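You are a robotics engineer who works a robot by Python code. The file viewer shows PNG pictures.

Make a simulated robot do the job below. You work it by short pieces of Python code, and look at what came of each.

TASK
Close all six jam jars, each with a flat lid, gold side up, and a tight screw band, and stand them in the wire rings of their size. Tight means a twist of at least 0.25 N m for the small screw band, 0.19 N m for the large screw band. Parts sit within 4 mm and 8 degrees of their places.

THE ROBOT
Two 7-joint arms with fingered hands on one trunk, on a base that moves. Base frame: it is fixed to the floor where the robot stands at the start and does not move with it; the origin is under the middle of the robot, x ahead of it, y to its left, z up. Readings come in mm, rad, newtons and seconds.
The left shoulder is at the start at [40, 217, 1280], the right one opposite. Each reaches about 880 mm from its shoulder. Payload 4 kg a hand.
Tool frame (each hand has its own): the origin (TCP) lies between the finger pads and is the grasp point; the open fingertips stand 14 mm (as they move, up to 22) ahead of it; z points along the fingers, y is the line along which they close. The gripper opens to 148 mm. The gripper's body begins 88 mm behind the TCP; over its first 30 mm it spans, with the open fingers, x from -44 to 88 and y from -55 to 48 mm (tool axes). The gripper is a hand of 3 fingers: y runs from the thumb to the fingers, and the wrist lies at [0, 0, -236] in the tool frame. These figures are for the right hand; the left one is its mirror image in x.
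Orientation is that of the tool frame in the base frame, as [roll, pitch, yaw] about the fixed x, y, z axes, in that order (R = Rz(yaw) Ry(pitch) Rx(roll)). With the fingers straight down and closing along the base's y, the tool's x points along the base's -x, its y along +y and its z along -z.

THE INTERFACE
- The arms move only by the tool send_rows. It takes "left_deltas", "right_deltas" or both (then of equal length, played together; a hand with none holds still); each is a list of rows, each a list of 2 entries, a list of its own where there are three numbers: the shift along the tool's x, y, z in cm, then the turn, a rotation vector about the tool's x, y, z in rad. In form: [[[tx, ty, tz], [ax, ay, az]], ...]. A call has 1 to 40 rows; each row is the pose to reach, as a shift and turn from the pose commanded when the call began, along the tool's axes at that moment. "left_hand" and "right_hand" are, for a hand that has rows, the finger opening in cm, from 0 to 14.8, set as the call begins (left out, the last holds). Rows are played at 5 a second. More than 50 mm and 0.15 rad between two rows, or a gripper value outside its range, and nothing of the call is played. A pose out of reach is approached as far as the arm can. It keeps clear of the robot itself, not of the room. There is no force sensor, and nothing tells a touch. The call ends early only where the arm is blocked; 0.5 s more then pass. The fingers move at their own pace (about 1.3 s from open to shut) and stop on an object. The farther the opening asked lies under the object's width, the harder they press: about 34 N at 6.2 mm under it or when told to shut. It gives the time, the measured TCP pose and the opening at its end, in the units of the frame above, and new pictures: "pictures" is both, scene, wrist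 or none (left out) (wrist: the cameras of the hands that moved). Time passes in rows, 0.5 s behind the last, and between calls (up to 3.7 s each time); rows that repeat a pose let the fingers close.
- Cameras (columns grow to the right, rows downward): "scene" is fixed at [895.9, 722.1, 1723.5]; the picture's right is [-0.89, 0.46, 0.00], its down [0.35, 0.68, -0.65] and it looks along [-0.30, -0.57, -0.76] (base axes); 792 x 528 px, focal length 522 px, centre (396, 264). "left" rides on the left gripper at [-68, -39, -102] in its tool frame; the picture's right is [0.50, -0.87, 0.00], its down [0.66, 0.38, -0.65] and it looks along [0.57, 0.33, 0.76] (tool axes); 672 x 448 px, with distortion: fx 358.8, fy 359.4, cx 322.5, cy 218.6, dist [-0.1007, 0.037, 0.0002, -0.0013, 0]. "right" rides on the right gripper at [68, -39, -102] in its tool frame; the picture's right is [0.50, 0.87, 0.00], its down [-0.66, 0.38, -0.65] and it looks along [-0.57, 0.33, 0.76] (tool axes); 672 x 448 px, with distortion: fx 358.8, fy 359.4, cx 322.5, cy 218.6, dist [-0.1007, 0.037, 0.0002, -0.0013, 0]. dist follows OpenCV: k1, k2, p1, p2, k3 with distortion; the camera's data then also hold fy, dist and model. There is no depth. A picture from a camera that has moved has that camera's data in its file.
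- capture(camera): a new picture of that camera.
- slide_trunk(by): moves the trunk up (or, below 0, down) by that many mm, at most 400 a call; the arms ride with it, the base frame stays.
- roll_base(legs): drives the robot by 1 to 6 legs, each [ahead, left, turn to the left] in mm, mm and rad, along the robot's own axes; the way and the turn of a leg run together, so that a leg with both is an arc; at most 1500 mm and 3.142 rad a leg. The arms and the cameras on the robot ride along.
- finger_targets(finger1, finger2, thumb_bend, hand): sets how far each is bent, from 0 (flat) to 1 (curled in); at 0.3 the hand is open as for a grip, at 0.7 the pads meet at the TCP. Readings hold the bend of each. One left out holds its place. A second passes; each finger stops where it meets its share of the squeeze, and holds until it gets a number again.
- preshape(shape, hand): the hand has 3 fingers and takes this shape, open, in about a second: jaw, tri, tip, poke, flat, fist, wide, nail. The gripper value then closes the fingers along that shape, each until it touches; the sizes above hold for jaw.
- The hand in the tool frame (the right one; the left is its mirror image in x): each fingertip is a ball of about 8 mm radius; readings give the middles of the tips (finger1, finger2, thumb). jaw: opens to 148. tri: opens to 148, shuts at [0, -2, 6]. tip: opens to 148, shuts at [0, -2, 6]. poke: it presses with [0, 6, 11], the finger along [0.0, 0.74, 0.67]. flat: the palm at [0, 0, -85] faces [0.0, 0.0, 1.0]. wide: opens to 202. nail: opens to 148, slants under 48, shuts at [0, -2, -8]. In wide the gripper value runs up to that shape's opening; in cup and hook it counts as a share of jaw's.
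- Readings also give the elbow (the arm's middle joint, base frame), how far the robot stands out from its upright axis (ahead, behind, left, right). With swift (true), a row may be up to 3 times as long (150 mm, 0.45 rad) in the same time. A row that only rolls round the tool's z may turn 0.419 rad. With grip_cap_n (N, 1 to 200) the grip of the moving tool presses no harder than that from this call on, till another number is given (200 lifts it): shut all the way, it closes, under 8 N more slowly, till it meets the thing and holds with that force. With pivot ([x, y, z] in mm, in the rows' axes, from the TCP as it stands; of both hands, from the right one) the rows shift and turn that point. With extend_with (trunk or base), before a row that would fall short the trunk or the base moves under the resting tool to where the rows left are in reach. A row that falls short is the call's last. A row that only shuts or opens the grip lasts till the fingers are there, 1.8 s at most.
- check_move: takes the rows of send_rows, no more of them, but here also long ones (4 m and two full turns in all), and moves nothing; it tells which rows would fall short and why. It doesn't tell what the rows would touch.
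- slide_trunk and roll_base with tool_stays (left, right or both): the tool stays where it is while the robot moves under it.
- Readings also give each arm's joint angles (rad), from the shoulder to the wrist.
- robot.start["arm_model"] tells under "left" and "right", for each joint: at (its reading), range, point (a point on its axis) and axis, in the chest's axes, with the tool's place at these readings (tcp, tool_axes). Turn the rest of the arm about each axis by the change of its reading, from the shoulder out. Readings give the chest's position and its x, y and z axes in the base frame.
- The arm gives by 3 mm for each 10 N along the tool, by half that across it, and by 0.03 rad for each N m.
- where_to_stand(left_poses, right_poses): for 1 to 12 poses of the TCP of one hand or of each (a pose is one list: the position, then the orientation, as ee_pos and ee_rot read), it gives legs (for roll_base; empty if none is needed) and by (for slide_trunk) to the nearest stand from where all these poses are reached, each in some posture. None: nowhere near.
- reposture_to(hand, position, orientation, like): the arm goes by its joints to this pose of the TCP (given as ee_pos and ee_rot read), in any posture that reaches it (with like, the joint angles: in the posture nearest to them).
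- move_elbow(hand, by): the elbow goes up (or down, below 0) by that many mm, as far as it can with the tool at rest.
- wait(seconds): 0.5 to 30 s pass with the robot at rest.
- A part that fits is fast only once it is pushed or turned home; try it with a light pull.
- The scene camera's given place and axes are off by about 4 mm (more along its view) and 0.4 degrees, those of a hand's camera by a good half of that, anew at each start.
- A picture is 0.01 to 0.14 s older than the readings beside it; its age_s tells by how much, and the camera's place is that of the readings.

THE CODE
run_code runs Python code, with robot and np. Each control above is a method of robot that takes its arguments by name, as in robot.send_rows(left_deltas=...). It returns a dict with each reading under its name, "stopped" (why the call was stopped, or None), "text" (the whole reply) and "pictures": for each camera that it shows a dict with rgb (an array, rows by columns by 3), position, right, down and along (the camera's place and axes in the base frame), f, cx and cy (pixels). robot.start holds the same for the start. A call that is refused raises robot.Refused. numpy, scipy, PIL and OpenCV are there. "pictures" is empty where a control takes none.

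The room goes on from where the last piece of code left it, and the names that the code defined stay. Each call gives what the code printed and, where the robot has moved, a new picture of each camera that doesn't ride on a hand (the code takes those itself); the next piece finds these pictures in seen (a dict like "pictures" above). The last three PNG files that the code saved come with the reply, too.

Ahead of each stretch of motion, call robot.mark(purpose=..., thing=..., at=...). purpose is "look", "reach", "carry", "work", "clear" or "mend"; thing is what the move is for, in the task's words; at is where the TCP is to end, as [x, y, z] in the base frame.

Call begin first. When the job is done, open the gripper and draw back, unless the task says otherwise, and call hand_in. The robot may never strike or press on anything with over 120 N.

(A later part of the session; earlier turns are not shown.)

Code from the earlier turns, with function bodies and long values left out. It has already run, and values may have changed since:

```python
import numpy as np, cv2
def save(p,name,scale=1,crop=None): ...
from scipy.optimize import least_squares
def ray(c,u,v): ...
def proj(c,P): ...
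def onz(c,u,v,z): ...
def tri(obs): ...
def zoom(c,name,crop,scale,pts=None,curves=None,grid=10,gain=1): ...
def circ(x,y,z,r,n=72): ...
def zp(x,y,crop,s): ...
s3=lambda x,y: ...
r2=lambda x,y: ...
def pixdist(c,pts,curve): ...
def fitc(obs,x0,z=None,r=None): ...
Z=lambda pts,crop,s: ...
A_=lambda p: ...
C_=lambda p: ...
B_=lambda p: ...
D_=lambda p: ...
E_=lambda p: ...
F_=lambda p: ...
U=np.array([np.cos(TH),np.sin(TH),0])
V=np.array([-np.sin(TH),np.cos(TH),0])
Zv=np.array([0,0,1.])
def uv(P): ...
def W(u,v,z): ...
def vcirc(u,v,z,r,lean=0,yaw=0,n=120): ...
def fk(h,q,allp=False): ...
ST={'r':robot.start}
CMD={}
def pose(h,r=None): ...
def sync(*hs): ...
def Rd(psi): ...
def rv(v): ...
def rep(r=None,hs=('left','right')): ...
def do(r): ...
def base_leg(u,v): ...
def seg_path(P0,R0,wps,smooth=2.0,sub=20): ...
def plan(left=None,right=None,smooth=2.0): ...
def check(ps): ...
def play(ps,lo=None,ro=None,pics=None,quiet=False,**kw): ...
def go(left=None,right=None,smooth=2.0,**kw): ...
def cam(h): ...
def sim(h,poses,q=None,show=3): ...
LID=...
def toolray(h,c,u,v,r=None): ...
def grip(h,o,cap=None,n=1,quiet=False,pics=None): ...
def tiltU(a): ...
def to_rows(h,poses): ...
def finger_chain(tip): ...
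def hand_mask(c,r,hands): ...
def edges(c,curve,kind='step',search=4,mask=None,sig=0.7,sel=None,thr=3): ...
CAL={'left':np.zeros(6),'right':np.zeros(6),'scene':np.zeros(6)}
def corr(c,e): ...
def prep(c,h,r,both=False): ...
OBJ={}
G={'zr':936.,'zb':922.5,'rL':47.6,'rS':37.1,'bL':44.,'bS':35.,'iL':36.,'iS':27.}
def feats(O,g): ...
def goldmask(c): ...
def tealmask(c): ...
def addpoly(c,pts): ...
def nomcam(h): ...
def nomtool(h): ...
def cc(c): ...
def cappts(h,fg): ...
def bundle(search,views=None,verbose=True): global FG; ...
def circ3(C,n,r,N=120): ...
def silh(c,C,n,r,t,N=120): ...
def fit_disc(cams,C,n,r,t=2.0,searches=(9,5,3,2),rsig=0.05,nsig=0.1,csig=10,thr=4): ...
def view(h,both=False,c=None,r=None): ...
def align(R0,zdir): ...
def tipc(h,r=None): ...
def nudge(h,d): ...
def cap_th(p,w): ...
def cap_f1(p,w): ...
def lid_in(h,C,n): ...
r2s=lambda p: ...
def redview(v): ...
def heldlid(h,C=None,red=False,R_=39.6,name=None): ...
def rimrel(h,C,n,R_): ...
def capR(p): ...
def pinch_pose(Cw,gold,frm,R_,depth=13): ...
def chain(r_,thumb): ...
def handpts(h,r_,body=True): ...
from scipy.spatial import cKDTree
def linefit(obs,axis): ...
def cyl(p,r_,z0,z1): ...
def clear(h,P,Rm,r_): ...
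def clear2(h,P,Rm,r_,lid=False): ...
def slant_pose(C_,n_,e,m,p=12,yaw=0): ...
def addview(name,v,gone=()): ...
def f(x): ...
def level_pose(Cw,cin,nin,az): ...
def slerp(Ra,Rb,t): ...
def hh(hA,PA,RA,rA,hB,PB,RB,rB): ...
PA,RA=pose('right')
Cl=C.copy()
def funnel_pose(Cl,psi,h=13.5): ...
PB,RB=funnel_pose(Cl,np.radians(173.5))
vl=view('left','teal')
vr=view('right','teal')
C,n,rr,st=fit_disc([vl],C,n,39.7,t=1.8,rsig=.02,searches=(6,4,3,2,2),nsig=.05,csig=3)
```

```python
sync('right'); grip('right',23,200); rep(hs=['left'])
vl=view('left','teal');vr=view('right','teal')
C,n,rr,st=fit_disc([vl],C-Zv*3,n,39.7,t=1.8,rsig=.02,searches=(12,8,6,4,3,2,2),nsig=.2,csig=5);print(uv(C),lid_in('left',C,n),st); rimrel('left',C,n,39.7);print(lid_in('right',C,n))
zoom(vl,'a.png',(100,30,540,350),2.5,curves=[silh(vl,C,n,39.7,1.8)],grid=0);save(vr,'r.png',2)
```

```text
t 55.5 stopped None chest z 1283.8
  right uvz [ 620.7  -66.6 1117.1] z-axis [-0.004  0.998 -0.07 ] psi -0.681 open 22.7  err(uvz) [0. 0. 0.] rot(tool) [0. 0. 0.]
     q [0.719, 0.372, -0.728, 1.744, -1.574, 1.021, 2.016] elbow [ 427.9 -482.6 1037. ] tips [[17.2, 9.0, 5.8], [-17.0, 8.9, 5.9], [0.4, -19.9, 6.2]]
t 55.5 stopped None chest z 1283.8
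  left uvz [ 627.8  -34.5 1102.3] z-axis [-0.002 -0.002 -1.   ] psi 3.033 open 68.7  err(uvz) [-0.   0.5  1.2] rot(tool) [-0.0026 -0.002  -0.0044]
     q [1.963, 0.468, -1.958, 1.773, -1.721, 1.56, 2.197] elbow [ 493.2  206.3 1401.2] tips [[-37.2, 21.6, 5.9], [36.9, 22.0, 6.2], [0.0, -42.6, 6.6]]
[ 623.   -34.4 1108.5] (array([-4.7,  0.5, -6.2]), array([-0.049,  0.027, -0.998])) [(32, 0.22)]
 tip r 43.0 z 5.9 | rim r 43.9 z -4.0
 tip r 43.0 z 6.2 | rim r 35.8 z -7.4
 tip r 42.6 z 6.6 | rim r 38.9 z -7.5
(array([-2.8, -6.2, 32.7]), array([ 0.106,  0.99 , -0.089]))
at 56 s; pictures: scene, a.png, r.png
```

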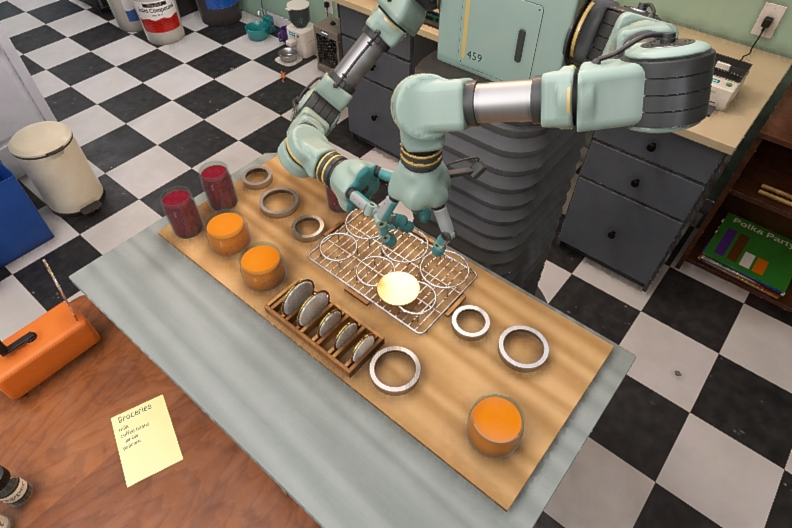

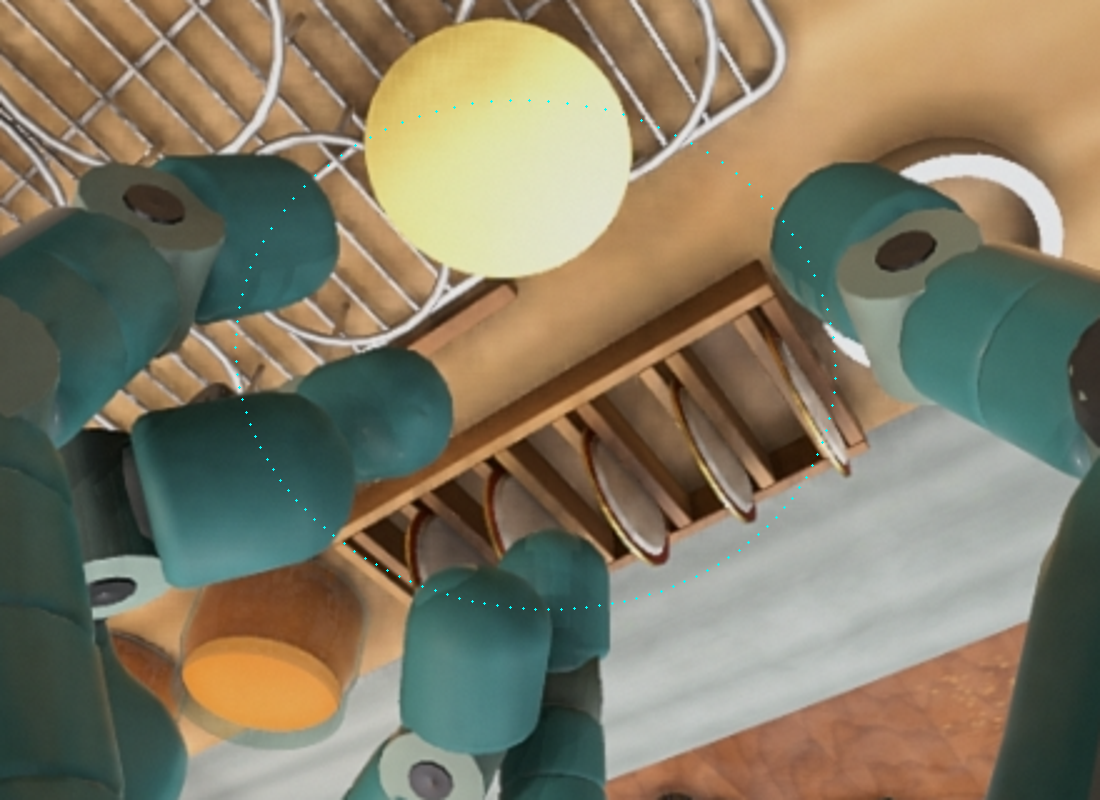

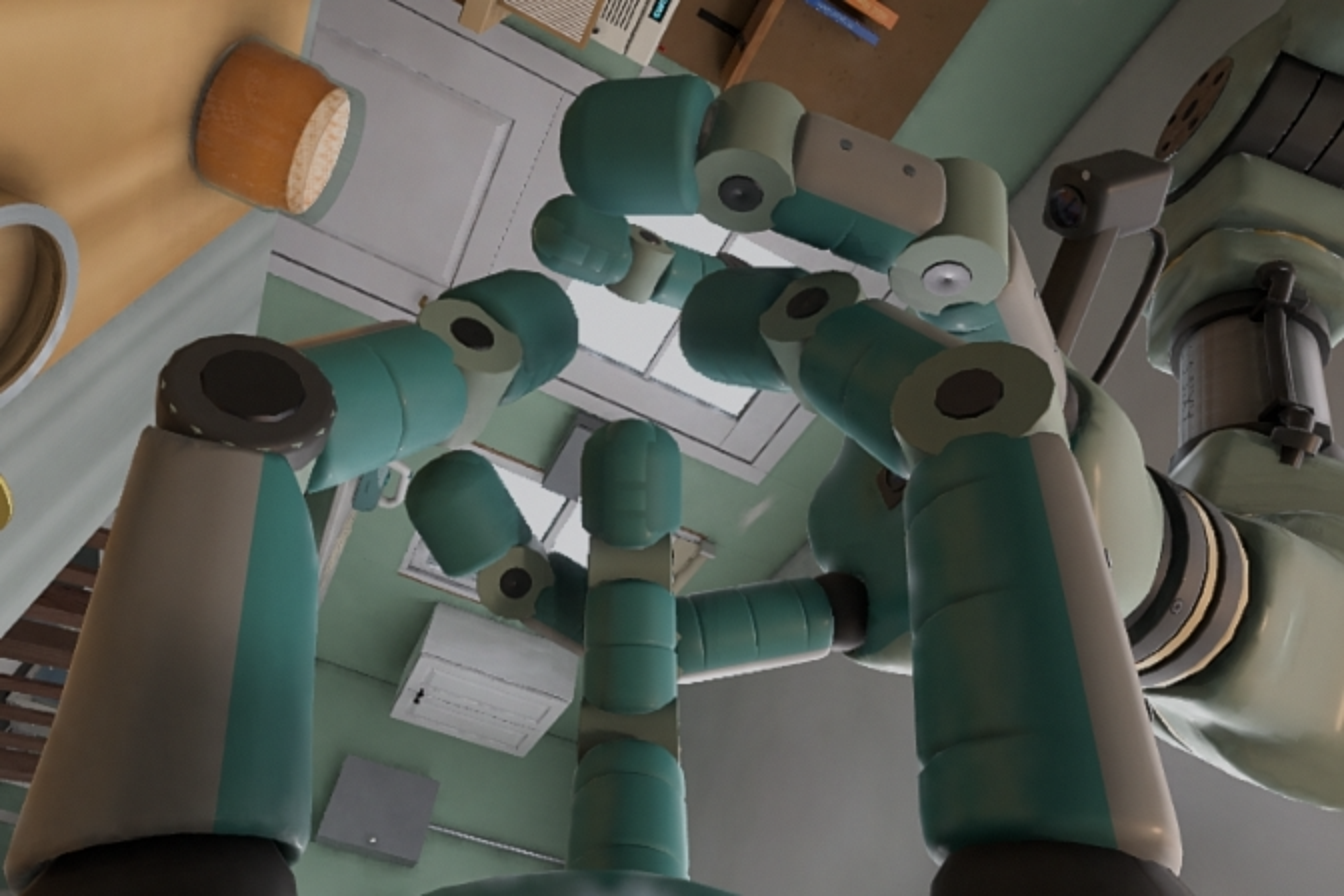

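```python
vs=view('scene'); vs['mask']=vs['mask']*0
p0,e_=tri([(vs,398.3,287.8),(vl,*zp(498,148,(100,30),2.5))]);print(uv(p0),e_)
C,n,rr,st=fit_disc([vl,vs],p0,Zv,39.7,t=1.8,rsig=.05,searches=(4,3,2,2),nsig=.1);print(uv(C),uv(n*100),st)
FC,Fn=C.copy(),n.copy()
zoom(vl,'a.png',(190,0,450,180),5,curves=[silh(vl,C,n,39.7,1.8),circ(*OBJ['rS3'],G['zr'],G['rS']),circ(*OBJ['rS2'],G['zr'],G['rS'])],grid=0)
zoom(vs,'b.png',(345,235,465,340),9,grid=10,curves=[silh(vs,C,n,39.7,1.8)])
```

```text
[638.4 -65.  940. ] [array([0.6, 0.4]), array([-1.1,  1.4])]
[639.9 -64.9 943.4] [  0.3  -1.1 100. ] [(117, 0.11), (116, 0.23)]
at 56 s; pictures: a.png, b.png
```

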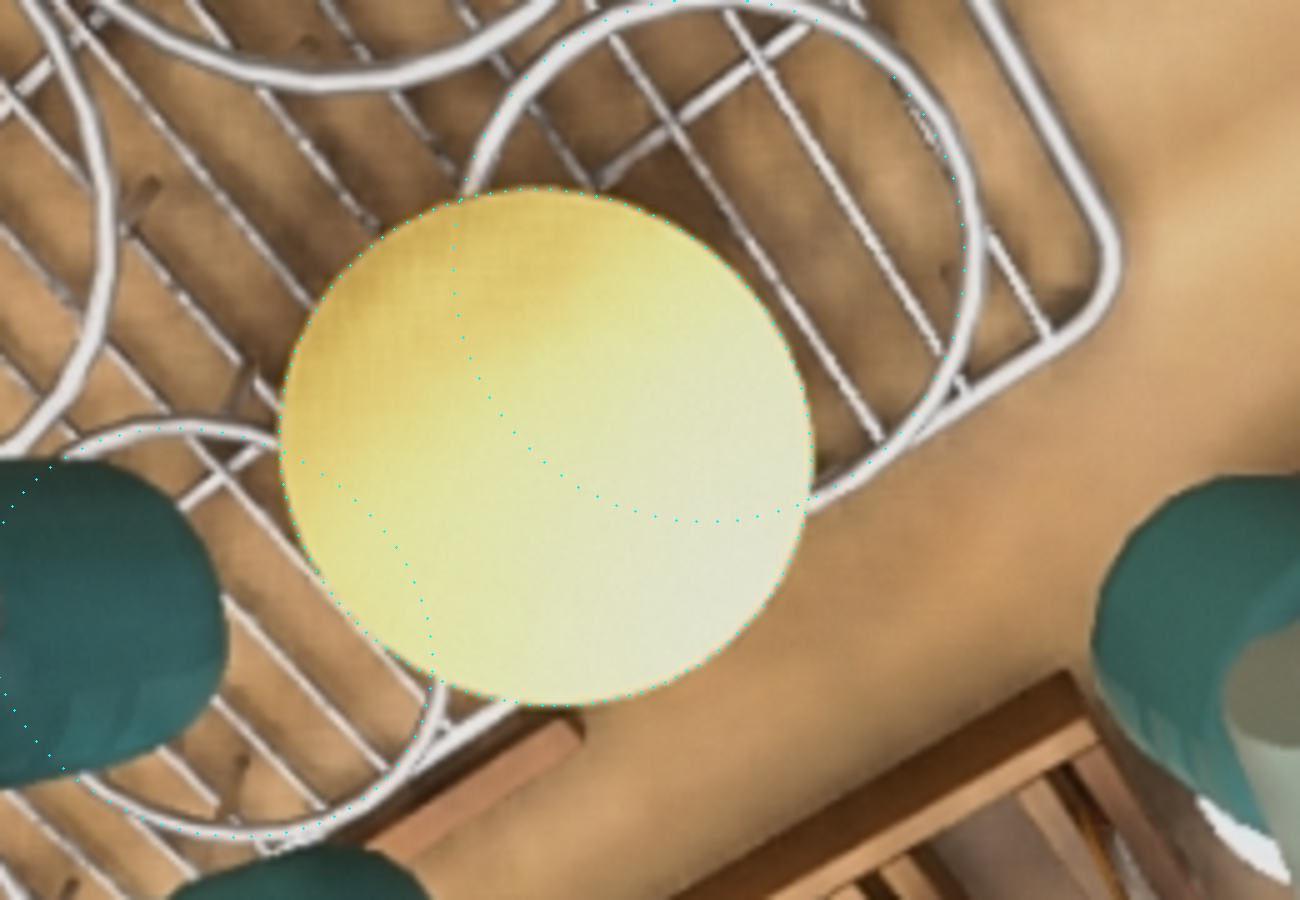

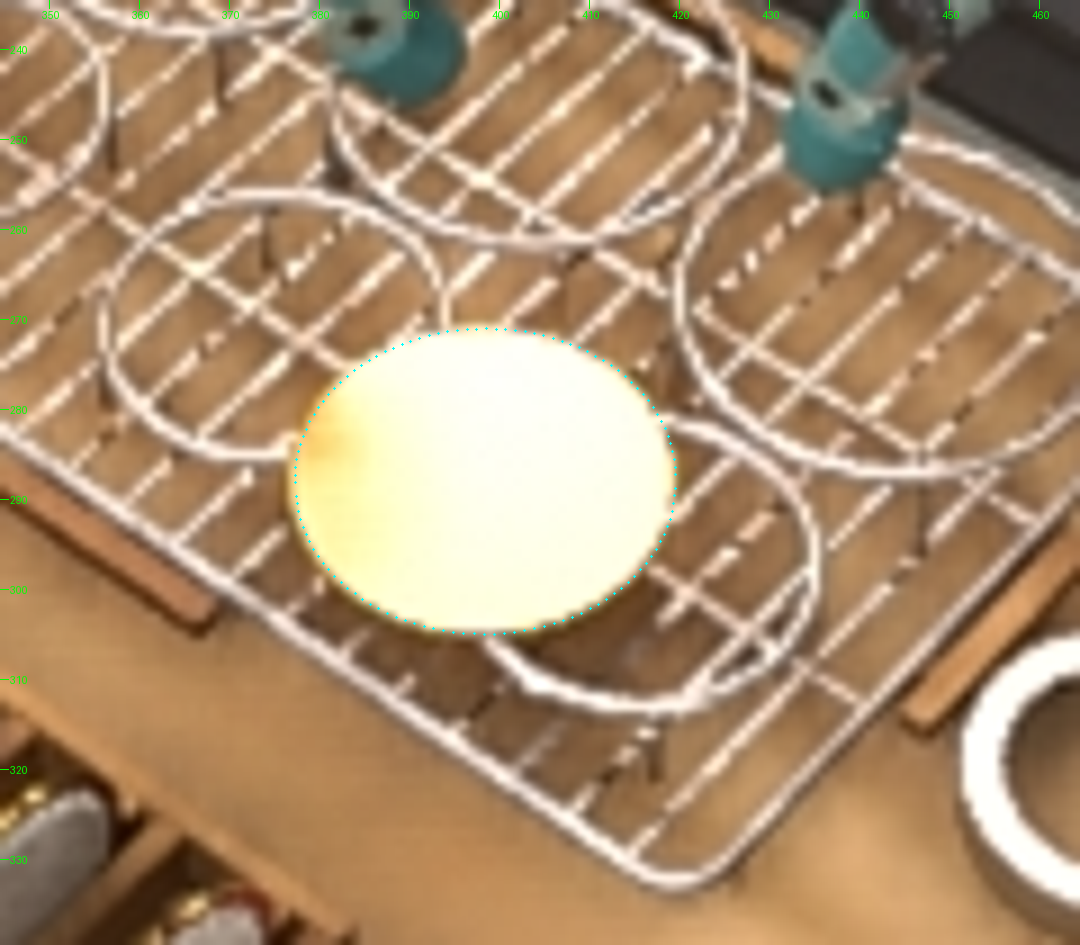

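```python
wires=np.concatenate([circ(*OBJ[k],G['zr'],G[k[:2]],200) for k in OBJ if k[0]=='r'])
posts=[np.r_[OBJ[k]+G[k[:2]]*(U*a+V*b)[:2]*.707,z] for k in OBJ if k[0]=='r' for a in(-1,1) for b in(-1,1) for z in range(912,937,3)]
obst=np.concatenate([wires,posts]+[vcirc(783,LID[k][1]+1.5,LID[k][2]+1,LID[k][3]) for k in (2,3,4,5,6)]+[cyl(OBJ['bS3'],35,908,923),cyl(OBJ['bL2'],44,908,923),np.array([W(736,v,z) for v in range(-240,-20,3) for z in(915,926)])])
tree=cKDTree(obst)
lidpts3=np.concatenate([circ3(FC,Fn,r_,90) for r_ in np.linspace(5,39.7,14)]+[circ3(FC-Fn*3,Fn,r_,120) for r_ in np.linspace(5,34,12)]); ltree=cKDTree(lidpts3)
def slant2(C_,n_,e,m,p,yaw,thumb_top):
    e2=rv(n_*yaw)@e
    z=-e2*np.cos(m)-n_*np.sin(m); y=n_*np.cos(m)-e2*np.sin(m)
    if thumb_top:y=-y
    M=C_+e*(39.7-p)-n_*1.5
    return M-6*z+3.2*y,np.c_[np.cross(y,z),y,z],e2
def cl(h,P,Rm,r_):
    H=handpts(h,r_); X=P+H[:,:3]@Rm.T
    return min((tree.query(X)[0]-H[:,3]-1.7).min(),(X[:,2]-H[:,3]-np.where(X@U<687,913.5,909)).min()),(ltree.query(X)[0]-H[:,3]-.9).min()
shL=W(178,64,1283)
for tt in (True,False):
    res=[]
    for az in range(0,360,10):
        e=U*np.cos(np.radians(az))+V*np.sin(np.radians(az))
        for m in (20,25,30,35,40,45):
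            for yw in (-30,-15,0,15,30):
                P,Rm,e2=slant2(FC,Fn,e,np.radians(m),8+9.5*np.sin(np.radians(m)),np.radians(yw),tt)
                c=min(cl('left',P,Rm,11)[0],cl('left',P,Rm,22)[0],cl('left',P+e2*11,Rm,22)[0],cl('left',P+e2*13+Zv*15,Rm,22)[0])
                res.append((round(float(c),1),az,m,yw,round(float(np.linalg.norm(P-236*Rm[:,2]-shL)))))
    print('thumb on top',tt)
    for m in (20,25,30,35,40,45): print('  ',sorted([x for x in res if x[2]==m and x[4]<640],key=lambda x:-x[0])[:4],'| any',sorted([x for x in res if x[2]==m],key=lambda x:-x[0])[:1])
```

```text
thumb on top True
   [(-6.0, 40, 20, 30, 628), (-6.0, 70, 20, 0, 619), (-6.0, 80, 20, 0, 583), (-6.1, 80, 20, -15, 630)] | any [(-5.3, 80, 20, -30, 672)]
   [(-6.7, 100, 25, -30, 595), (-7.0, 90, 25, -30, 628), (-7.1, 110, 25, 30, 375), (-7.4, 100, 25, 30, 403)] | any [(-6.7, 100, 25, -30, 595)]
   [(-8.5, 100, 30, -30, 583), (-8.7, 70, 30, -15, 637), (-8.7, 220, 30, 30, 553), (-8.8, 90, 30, -30, 615)] | any [(-7.6, 310, 30, -30, 667)]
   [(-7.0, 290, 35, -15, 638), (-7.2, 300, 35, -30, 627), (-8.5, 100, 35, 30, 391), (-8.5, 230, 35, 30, 576)] | any [(-7.0, 290, 35, -15, 638)]
   [(-5.2, 280, 40, 0, 633), (-6.9, 230, 40, -15, 433), (-6.9, 240, 40, -30, 422), (-7.0, 290, 40, -15, 624)] | any [(-1.6, 0, 40, -15, 718)]
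   [(-5.2, 240, 45, -30, 420), (-5.2, 250, 45, -30, 451), (-5.5, 280, 45, 0, 619), (-6.3, 270, 45, 15, 626)] | any [(3.6, 340, 45, 15, 698)]
thumb on top False
   [(-15.3, 210, 20, -30, 360), (-15.3, 220, 20, -30, 383), (-15.4, 40, 20, 30, 625), (-15.4, 170, 20, -30, 365)] | any [(-10.9, 20, 20, 30, 685)]
   [(-9.7, 40, 25, 30, 612), (-9.7, 180, 25, -30, 341), (-9.7, 190, 25, -30, 334), (-9.7, 200, 25, -30, 338)] | any [(-6.2, 40, 25, 15, 656)]
   [(-6.2, 190, 30, -30, 330), (-6.2, 230, 30, -15, 442), (-6.4, 50, 30, 30, 567), (-6.4, 70, 30, 15, 545)] | any [(-4.5, 20, 30, 30, 659)]
   [(-6.6, 80, 35, 30, 454), (-6.6, 120, 35, -30, 500), (-7.0, 90, 35, 30, 420), (-7.1, 180, 35, 30, 404)] | any [(-1.5, 10, 35, 30, 669)]
   [(-5.4, 20, 40, 30, 631), (-7.7, 180, 40, -30, 335), (-8.0, 80, 40, -30, 614), (-8.0, 170, 40, 0, 329)] | any [(-1.4, 10, 40, 30, 654)]
   [(-1.7, 10, 45, 30, 639), (-5.9, 20, 45, 30, 617), (-7.0, 50, 45, 15, 576), (-7.3, 40, 45, 30, 566)] | any [(4.1, 330, 45, -15, 679)]
at 56 s; pictures: none, as the robot has not moved
```

```python
sync('left','right'); PA,RA=CMD['right']
Rc=Rd(np.radians(50)); Pc=np.r_[FC[:2],948.3+6]
ps=plan(right=[(PA-RA[:,2]*50,None,25,.1),(W(610,-210,1140),None,35,.1)],left=[('hold',4),(Pc+[0,0,25],Rc,25,.145),('hold',1)])
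check(ps)
robot.mark(purpose='mend',thing='fallen large flat lid',at=list(Pc))
play(ps,lo=84)
vl=view('left','teal')
c=addview('L7',vl); cv2.fillPoly(c['mask'],[proj(vl,circ3(FC,Fn,43)).astype(np.int32)],1)
zoom(vl,'a.png',(0,0,672,448),2,curves=[silh(vl,FC,Fn,39.7,1.8)]+[circ(*OBJ[k],G['zr'],G[k[:2]]) for k in OBJ if k[0]=='r'],grid=0)
```

```text
22 rows; every row is in reach
left fingertips at the last pose, as now bent (base frame): [[607.0, 230.0, 973.0], [584.0, 160.0, 973.0], [657.0, 176.0, 973.0]]
right fingertips at the last pose, as now bent (base frame): [[626.0, 45.0, 1148.0], [658.0, 59.0, 1146.0], [641.0, 50.0, 1118.0]]
t 60.1 stopped None chest z 1282.9
  left uvz [640.2 -68.1 978.8] z-axis [-0.001  0.005 -1.   ] psi 0.868 open 83.3  err(uvz) [ 0.3 -3.2 -0.5] rot(tool) [-0.0036 -0.003   0.0051]
     q [1.784, 0.325, -2.115, 1.674, -1.759, 1.279, 0.194] elbow [ 524.5  157.5 1343. ] tips [[-43.4, 25.0, 6.0], [42.8, 25.5, 5.4], [0.2, -49.0, 6.2]]
  right uvz [ 611.4 -209.3 1137.8] z-axis [-0.004  0.998 -0.07 ] psi -0.681 open 23.0  err(uvz) [ 1.4  0.7 -2.2] rot(tool) [-0. -0.  0.]
     q [0.653, 0.667, -0.55, 1.808, -1.333, 1.208, 1.831] elbow [ 378.7 -577.2 1060.9] tips [[16.8, 10.5, 6.7], [-17.0, 8.9, 5.9], [0.4, -19.9, 6.2]]
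at 60 s; pictures: scene, a.png
```

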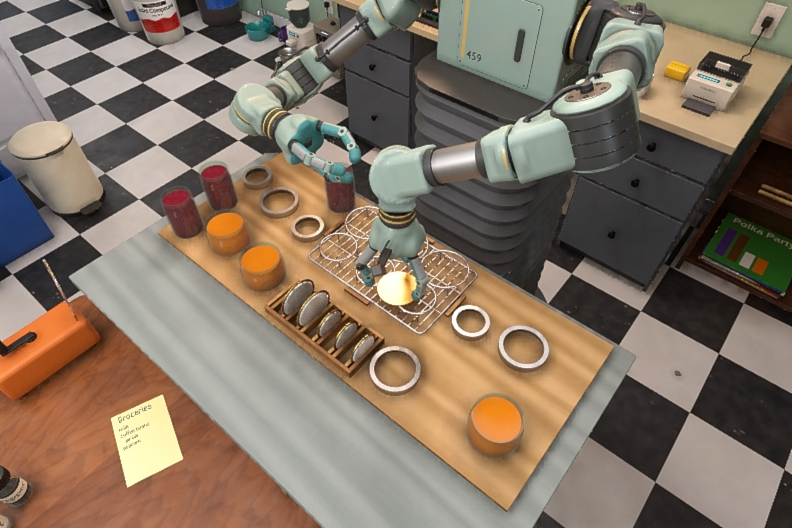

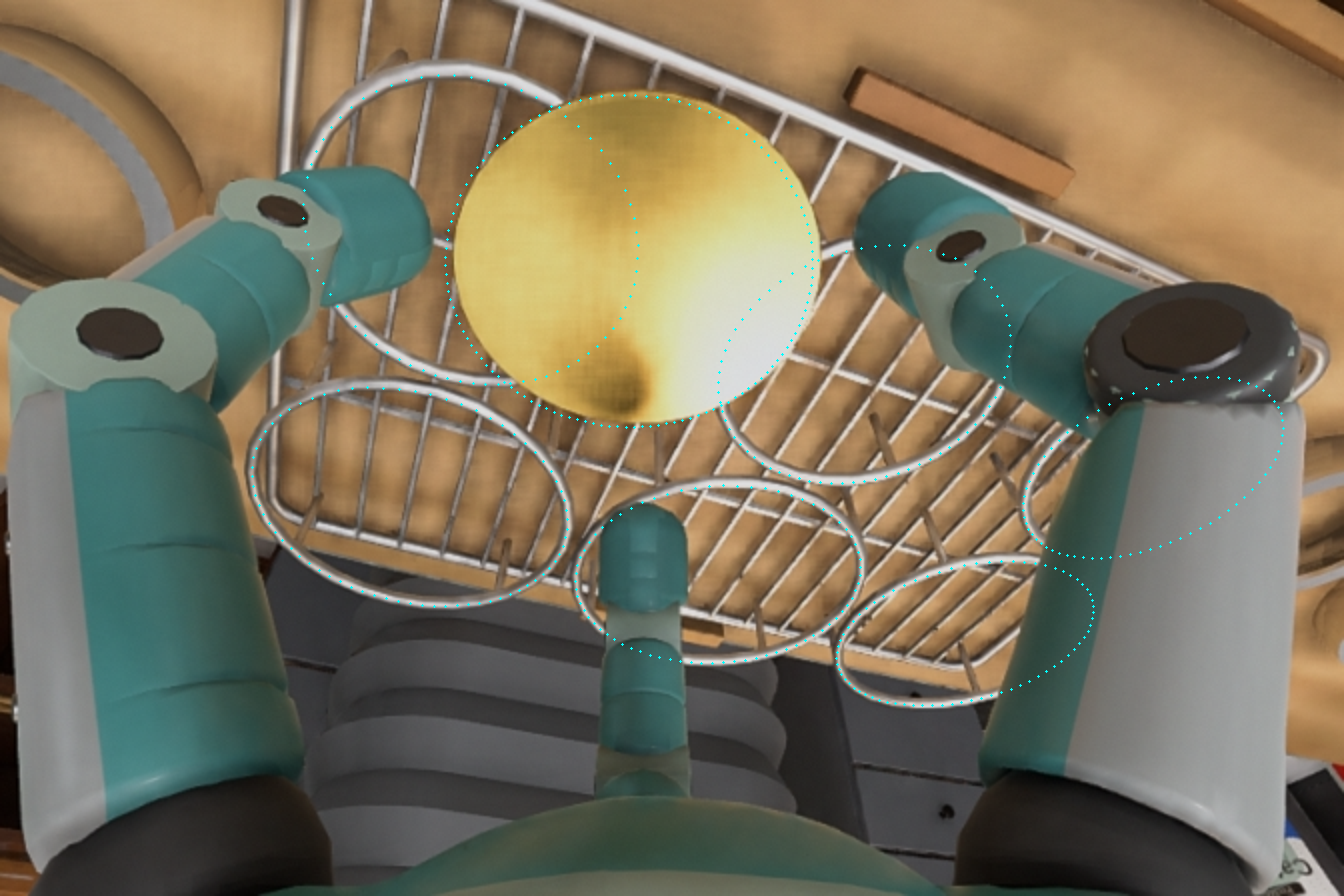

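```python
def pnp(v,gone=(),search=(4,2)):
    """pose error of this picture from rings and bands; returns corrected camera and the shift of the TCP"""
    c=v['raw']; m=np.maximum(hand_mask(c,c['r'],('left','right')),tealmask(c)); 
    if 'xmask' in v: m=np.maximum(m,v['xmask'])
    F=feats(OBJ,G); e=np.zeros(6)
    for sr in search:
        cv_=corr(c,CAL[c['h']]+e); obs=[]
        for n_,(cur,kind) in F.items():
            if n_[:3] in gone: continue
            i,p,nn=edges(cv_,cur,kind,sr if kind=='ridge' else min(sr,3),m,thr=6)
            if len(i)>8: obs.append((cur[i],p,nn))
        if not obs: return v,np.zeros(3)
        def f(e):
            cv_=corr(c,CAL[c['h']]+e); r_=np.concatenate([((proj(cv_,X)-p)*nn).sum(1) for X,p,nn in obs])/.4
            return np.r_[np.sign(r_)*np.sqrt(np.log1p(r_*r_))*.5,e/([.6]*3+[1.5]*3)]
        e=least_squares(f,e).x
    d=corr(c,CAL[c['h']]+e); d['raw']=c; d['mask']=v['mask']; return d,e
def tcp_of(v):
    n=corr(nomtool(v['h']),CAL[v['h']]); A=np.array([n['right'],n['down'],n['along']]).T; B=np.array([v['right'],v['down'],v['along']]).T
    Rm=B@A.T; return v['position']-Rm@n['position'],Rm
vl['xmask']=np.zeros_like(vl['mask']); cv2.fillPoly(vl['xmask'],[proj(vl,circ3(FC,Fn,43)).astype(np.int32)],1)
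v2,e_=pnp(vl); print(np.round(e_,1),uv(tcp_of(v2)[0]),uv(tcp_of(vl)[0]),uv(pose('left')[0]))
C,n,rr,st=fit_disc([v2],FC,Zv,39.7,t=1.8,rsig=.02,searches=(5,3,2,2),nsig=.03,csig=2);print(uv(C),uv(n*100),st)
print('wire radius',)
i,p,nn=edges(v2,circ(*OBJ['rS3'],G['zr'],G['rS']+1.7),'step',2,np.maximum(vl['mask'],vl['xmask'])); print(np.median(((proj(v2,circ(*OBJ['rS3'],G['zr'],G['rS']+1.7)[i])-p)*nn).sum(1)))
```

```text
[-0.2  0.8  0.4  1.2 -0.7 -0.1] [640.8 -67.8 979.4] [641.6 -67.8 979.3] [640.2 -68.1 978.8]
[640.3 -66.3 942.9] [ -0.5  -0.4 100. ] [(117, 0.18)]
wire radius
0.8179955578165157
at 60 s; pictures: none, as the robot has not moved
```

```python
FC=C.copy(); sync('left')
Pc=np.r_[FC[:2],953.4]
go(left=[(Pc,Rc,10,.1),('hold',1)],smooth=1.5)
vl=view('left','teal'); vl['xmask']=np.zeros_like(vl['mask']); cv2.fillPoly(vl['xmask'],[proj(vl,circ3(FC,Fn,43)).astype(np.int32)],1)
v2,e_=pnp(vl); Pq,Rq=tcp_of(v2); print(uv(Pq),[round((Pq+Rq@np.array(t))[2],1) for t in ST['r']['left_fingertips']])
save(vl,'a.png',2)
```

```text
t 61.2 stopped None chest z 1282.9
  left uvz [640.8 -65.  955.2] z-axis [ 0.005 -0.001 -1.   ] psi 0.867 open 83.3  err(uvz) [0.4 1.3 1.8] rot(tool) [ 0.0046 -0.002   0.0061]
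     q [1.735, 0.325, -2.128, 1.663, -1.794, 1.237, 0.216] elbow [ 533.5  158.1 1328.2] tips [[-43.4, 25.0, 6.0], [42.8, 25.5, 5.4], [0.2, -49.0, 6.2]]
[640.7 -65.3 953.9] [np.float64(947.8), np.float64(948.3), np.float64(948.0)]
at 61 s; pictures: scene, a.png
```

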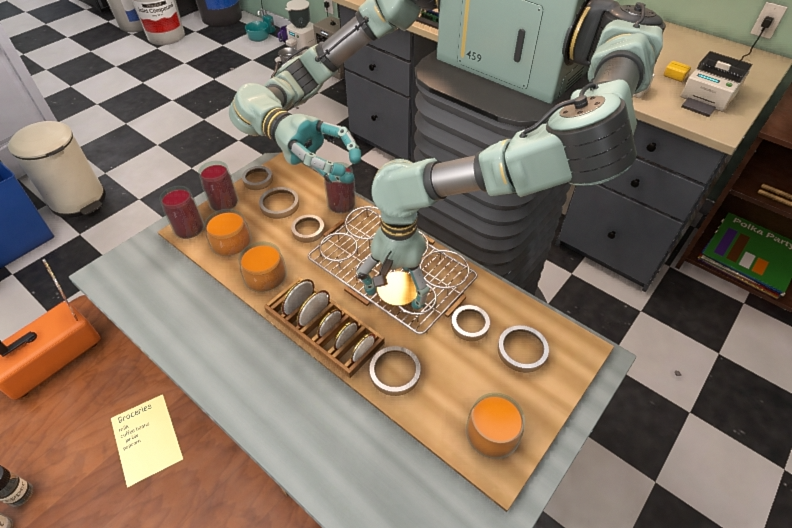

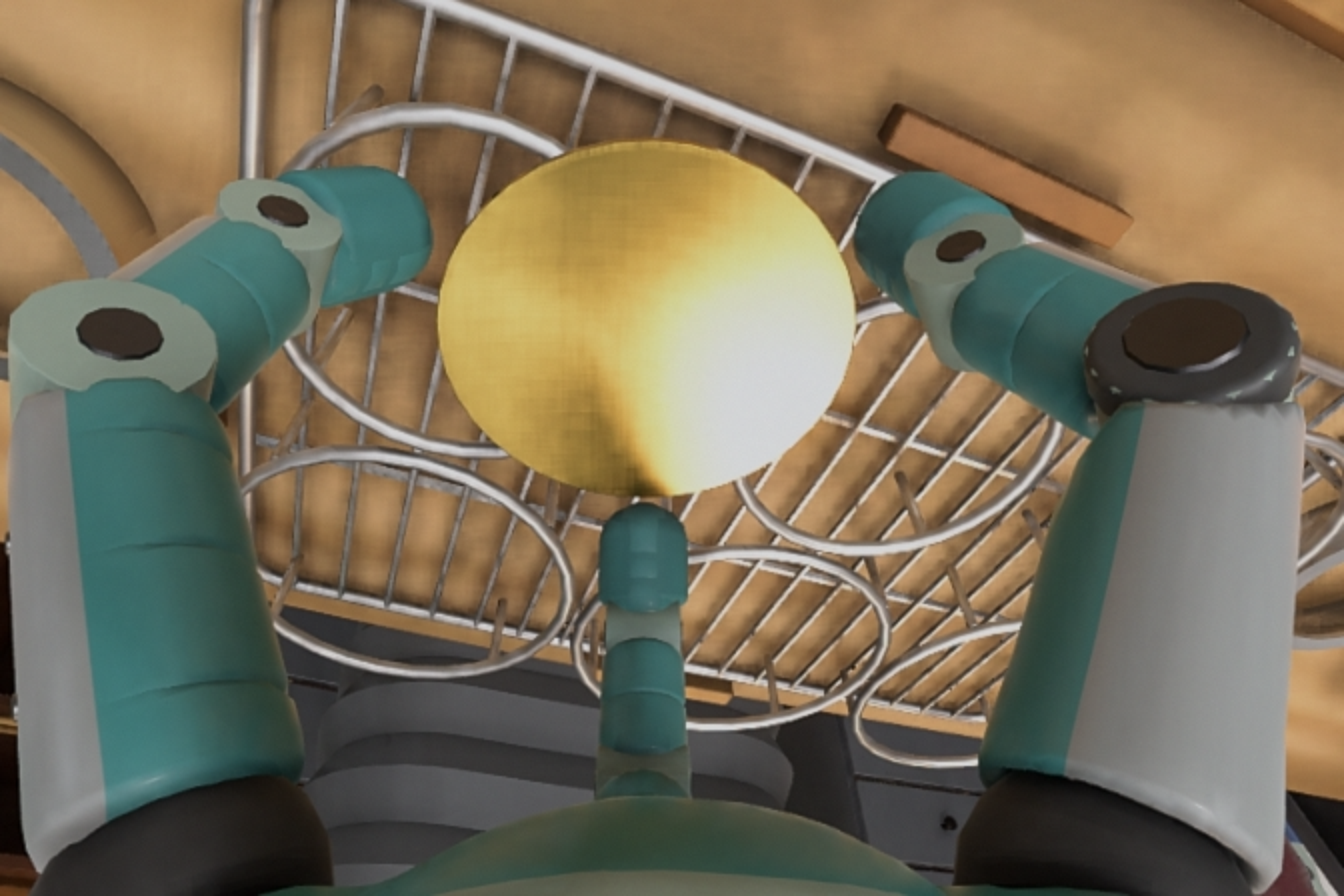

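```python
z_=CMD['left'][0][2]-0.3
go(left=[(W(650,-42,z_),None,7,.1)],smooth=1.5)
def seelid(h,C0,R_=39.7,name='a.png',nsig=.08,searches=(12,8,5,3,2,2)):
    v=view(h,'teal')
    C,n,rr,st=fit_disc([v],C0,Zv,R_,t=1.8,rsig=.02,searches=searches,nsig=nsig,csig=6);print('lid',uv(C),uv(n*100),st,'in hand',lid_in(h,C,n)[0])
    if name: zoom(v,name,(0,0,672,448),2,curves=[silh(v,C,n,R_,1.8)],grid=0)
    return C,n
C,n=seelid('left',W(647,-47,943))
```

```text
t 62.9 stopped None chest z 1282.9
  left uvz [649.8 -40.3 952.9] z-axis [ 0.004 -0.004 -1.   ] psi 0.879 open 83.9  err(uvz) [-0.2  1.7 -0.2] rot(tool) [ 0.0056 -0.     -0.0059]
     q [1.735, 0.374, -2.14, 1.648, -1.787, 1.234, 0.162] elbow [ 525.8  176.8 1322.8] tips [[-44.2, 25.9, 5.2], [42.8, 25.5, 5.4], [-0.4, -50.3, 6.2]]
lid [649.6 -48.4 942.6] [ -0.   -0.4 100. ] [(110, 0.23)] in hand [ 6.4 -5.  10.3]
at 63 s; pictures: scene, a.png
```

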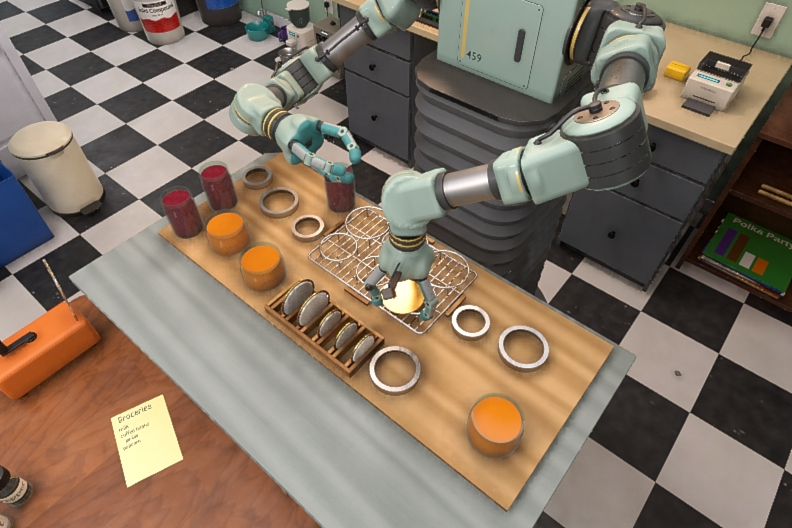

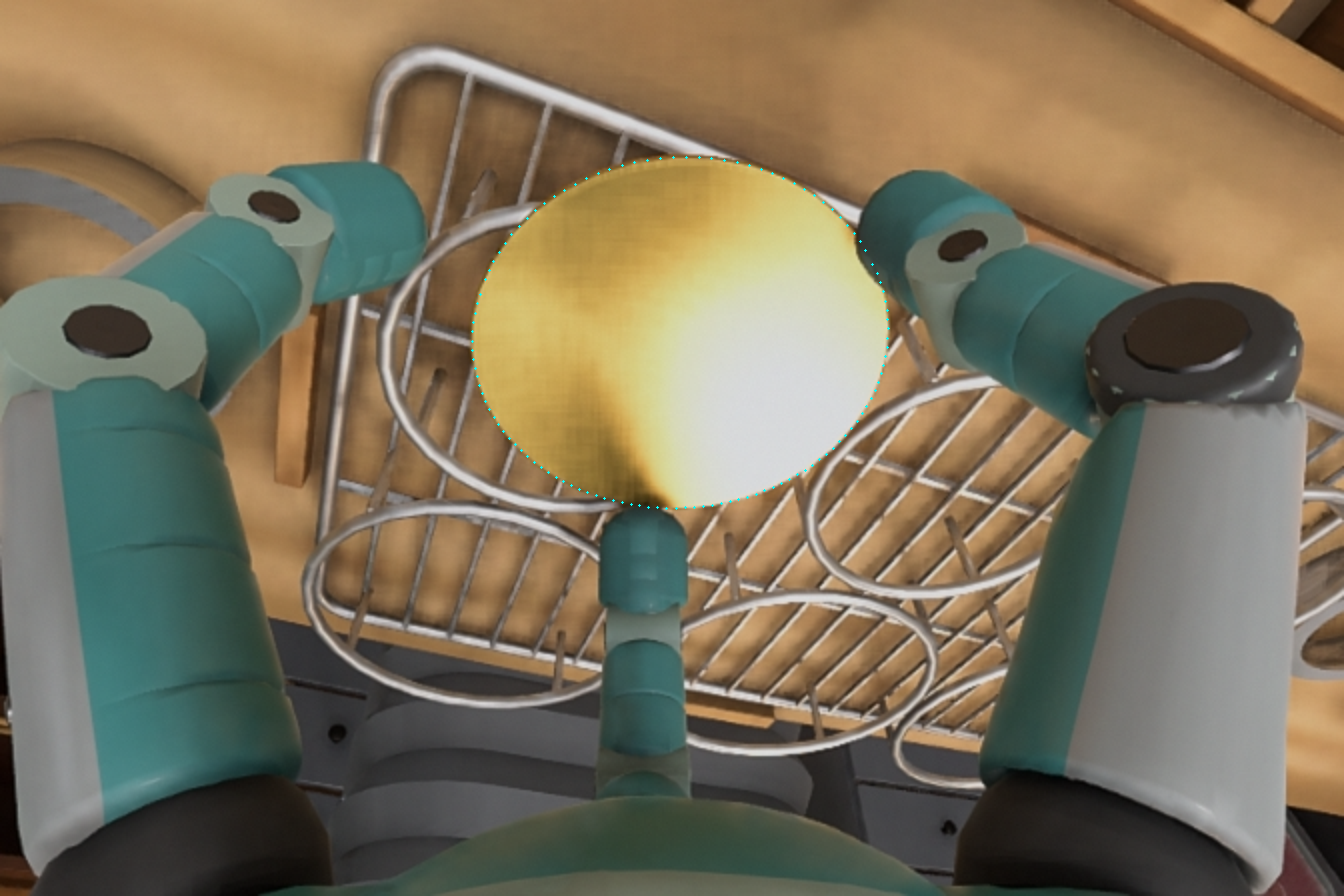

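```python
go(left=[(W(650,-20,z_),None,8,.1),(W(644,0,z_),None,8,.1)],smooth=1.5)
C,n=seelid('left',W(644,-7,943)); FC,Fn=C.copy(),Zv.copy(); FC[2]=942.8
lidpts3=np.concatenate([circ3(FC,Fn,r_,90) for r_ in np.linspace(5,39.7,14)]+[circ3(FC-Fn*3,Fn,r_,120) for r_ in np.linspace(5,34,12)]); ltree=cKDTree(lidpts3)
res=[]
for az in range(30,140,10):
    e=U*np.cos(np.radians(az))+V*np.sin(np.radians(az))
    for m in (15,20,25,30,35):
        for yw in (-15,0,15,30):
            P,Rm,e2=slant2(FC,Fn,e,np.radians(m),8+9.5*np.sin(np.radians(m)),np.radians(yw),True)
            c=min(cl('left',P,Rm,11)[0],cl('left',P,Rm,21)[0],cl('left',P+e2*11,Rm,21)[0],cl('left',P+e2*16+Zv*15,Rm,21)[0])
            res.append((round(float(c),1),az,m,yw,round(float(np.linalg.norm(P-236*Rm[:,2]-shL))),round(float(cl('left',P,Rm,21)[1]),1)))
for m in (15,20,25,30,35): print('  ',sorted([x for x in res if x[2]==m and x[4]<625],key=lambda x:-x[0])[:5])
```

```text
t 64.9 stopped None chest z 1282.9
  left uvz [6.447e+02 4.000e-01 9.526e+02] z-axis [ 0.003 -0.005 -1.   ] psi 0.879 open 83.9  err(uvz) [ 0.7  0.4 -0.5] rot(tool) [ 0.0056  0.002  -0.0059]
     q [1.754, 0.475, -2.166, 1.709, -1.805, 1.222, 0.124] elbow [ 512.1  211.2 1330.3] tips [[-41.7, 24.5, 6.7], [45.6, 25.8, 5.7], [0.1, -48.5, 6.7]]
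lid [648.2  -5.4 948.8] [ 7.9  4.7 99.6] [(59, 0.68)] in hand [ 2.2 -6.3  3.8]
   [(-5.1, 130, 15, -15, 481, 2.8), (-5.6, 120, 15, 0, 468, 3.4), (-5.8, 110, 15, 15, 456, 2.8), (-6.2, 100, 15, 30, 445, 2.8), (-7.0, 100, 15, -15, 594, 2.8)]
   [(-3.7, 130, 20, -15, 469, 2.5), (-4.5, 110, 20, 15, 445, 2.5), (-4.5, 120, 20, 0, 457, 3.1), (-5.0, 100, 20, 30, 433, 2.5), (-5.8, 100, 20, -15, 582, 2.5)]
   [(-1.5, 130, 25, -15, 459, 2.0), (-2.3, 120, 25, 0, 447, 2.8), (-2.8, 100, 25, 30, 424, 1.8), (-2.8, 110, 25, 15, 435, 2.0), (-4.3, 50, 25, 30, 604, 1.7)]
   [(0.5, 130, 30, -15, 450, 1.5), (-0.2, 40, 30, 30, 623, 0.9), (-0.4, 120, 30, 0, 438, 2.4), (-0.6, 110, 30, 15, 427, 1.5), (-0.7, 100, 30, 30, 416, 0.9)]
   [(3.0, 50, 35, 15, 622, 0.9), (2.7, 40, 35, 30, 611, -0.0), (1.5, 120, 35, 0, 431, 1.9), (1.3, 110, 35, 15, 420, 0.9), (1.1, 100, 35, 30, 410, -0.0)]
at 65 s; pictures: scene, a.png
```

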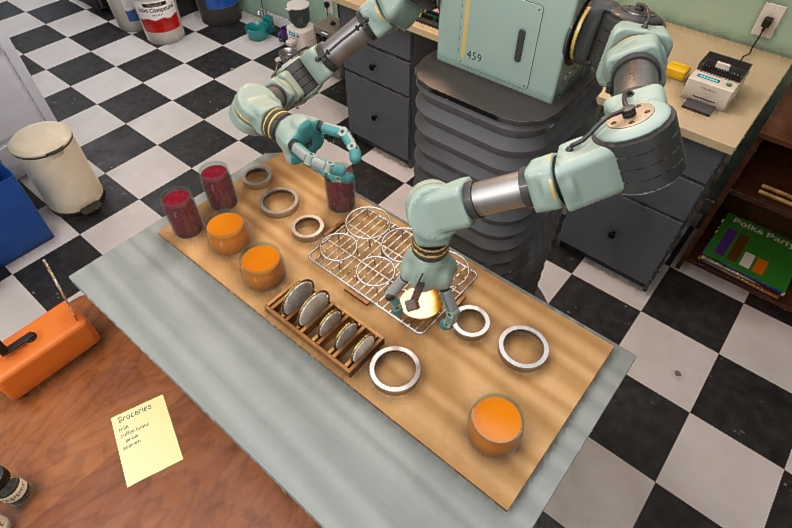

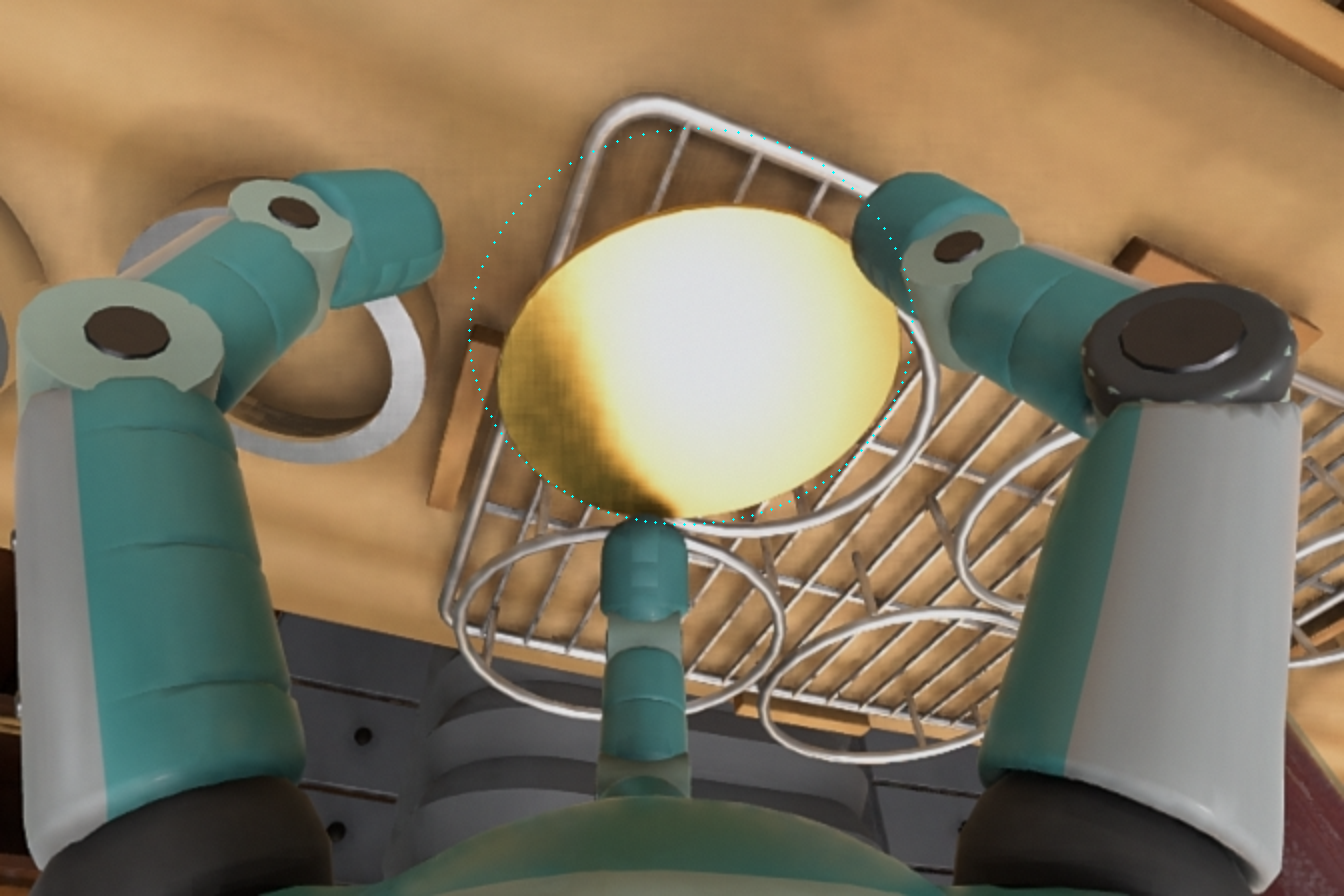

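```python
vl=view('left','teal'); vs=view('scene'); vr=view('right','teal')
pts=r2s([(498,380),(515,315),(570,258),(650,216),(730,204),(810,218),(900,335),(885,405),(830,468),(750,508),(690,517),(590,505),(525,455)])
def f(x): return pixdist(vl,pts,silh(vl,x[:3],[x[3],x[4],1],39.7,1.8))
for t0 in ([0,-.3],[0,.3],[.3,0]):
    s=least_squares(f,np.r_[W(640,-8,942),t0]);n=np.r_[s.x[3:],1];n/=np.linalg.norm(n);print(uv(s.x[:3]),uv(n*100),np.round(s.fun,1))
C,n,rr,st=fit_disc([vl],s.x[:3],n,39.7,t=1.8,rsig=.02,searches=(3,2,2),nsig=.1,csig=6);print('lid',uv(C),uv(n*100),st)
rimrel('left',C,n,39.7)
zoom(vs,'a.png',(375,260,475,345),10,curves=[silh(vs,C,n,39.7,1.8)]); zoom(vr,'b.png',(0,0,672,448),2,curves=[silh(vr,C,n,39.7,1.8)],grid=0)
zoom(vl,'c.png',(200,40,520,320),4,curves=[silh(vl,C,n,39.7,1.8),circ(*OBJ['rS3'],G['zr'],G['rS']),circ(*OBJ['rL3'],G['zr'],G['rL'])],grid=0)
```

```text
[638.2 -12.6 942.8] [ -4.5 -12.   99.2] [ 0.6  0.9 -1.  -0.4 -0.   0.8 -0.5  0.   0.3  0.4 -0.5  0.5 -1. ]
[638.2 -12.6 942.8] [ -4.5 -12.   99.2] [ 0.6  0.9 -1.  -0.4 -0.   0.8 -0.5  0.   0.3  0.4 -0.5  0.5 -1. ]
[638.2 -12.6 942.8] [ -4.5 -12.   99.2] [ 0.6  0.9 -1.  -0.4 -0.   0.8 -0.5  0.   0.3  0.4 -0.5  0.5 -1. ]
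lid [637.9 -12.7 942.9] [ -4.9 -13.9  98.9] [(107, 0.18)]
 tip r 48.4 z 6.7 | rim r 25.0 z 3.8
 tip r 52.4 z 5.7 | rim r 49.5 z 12.3
 tip r 48.5 z 6.7 | rim r 40.2 z 10.0
at 65 s; pictures: a.png, b.png, c.png
```

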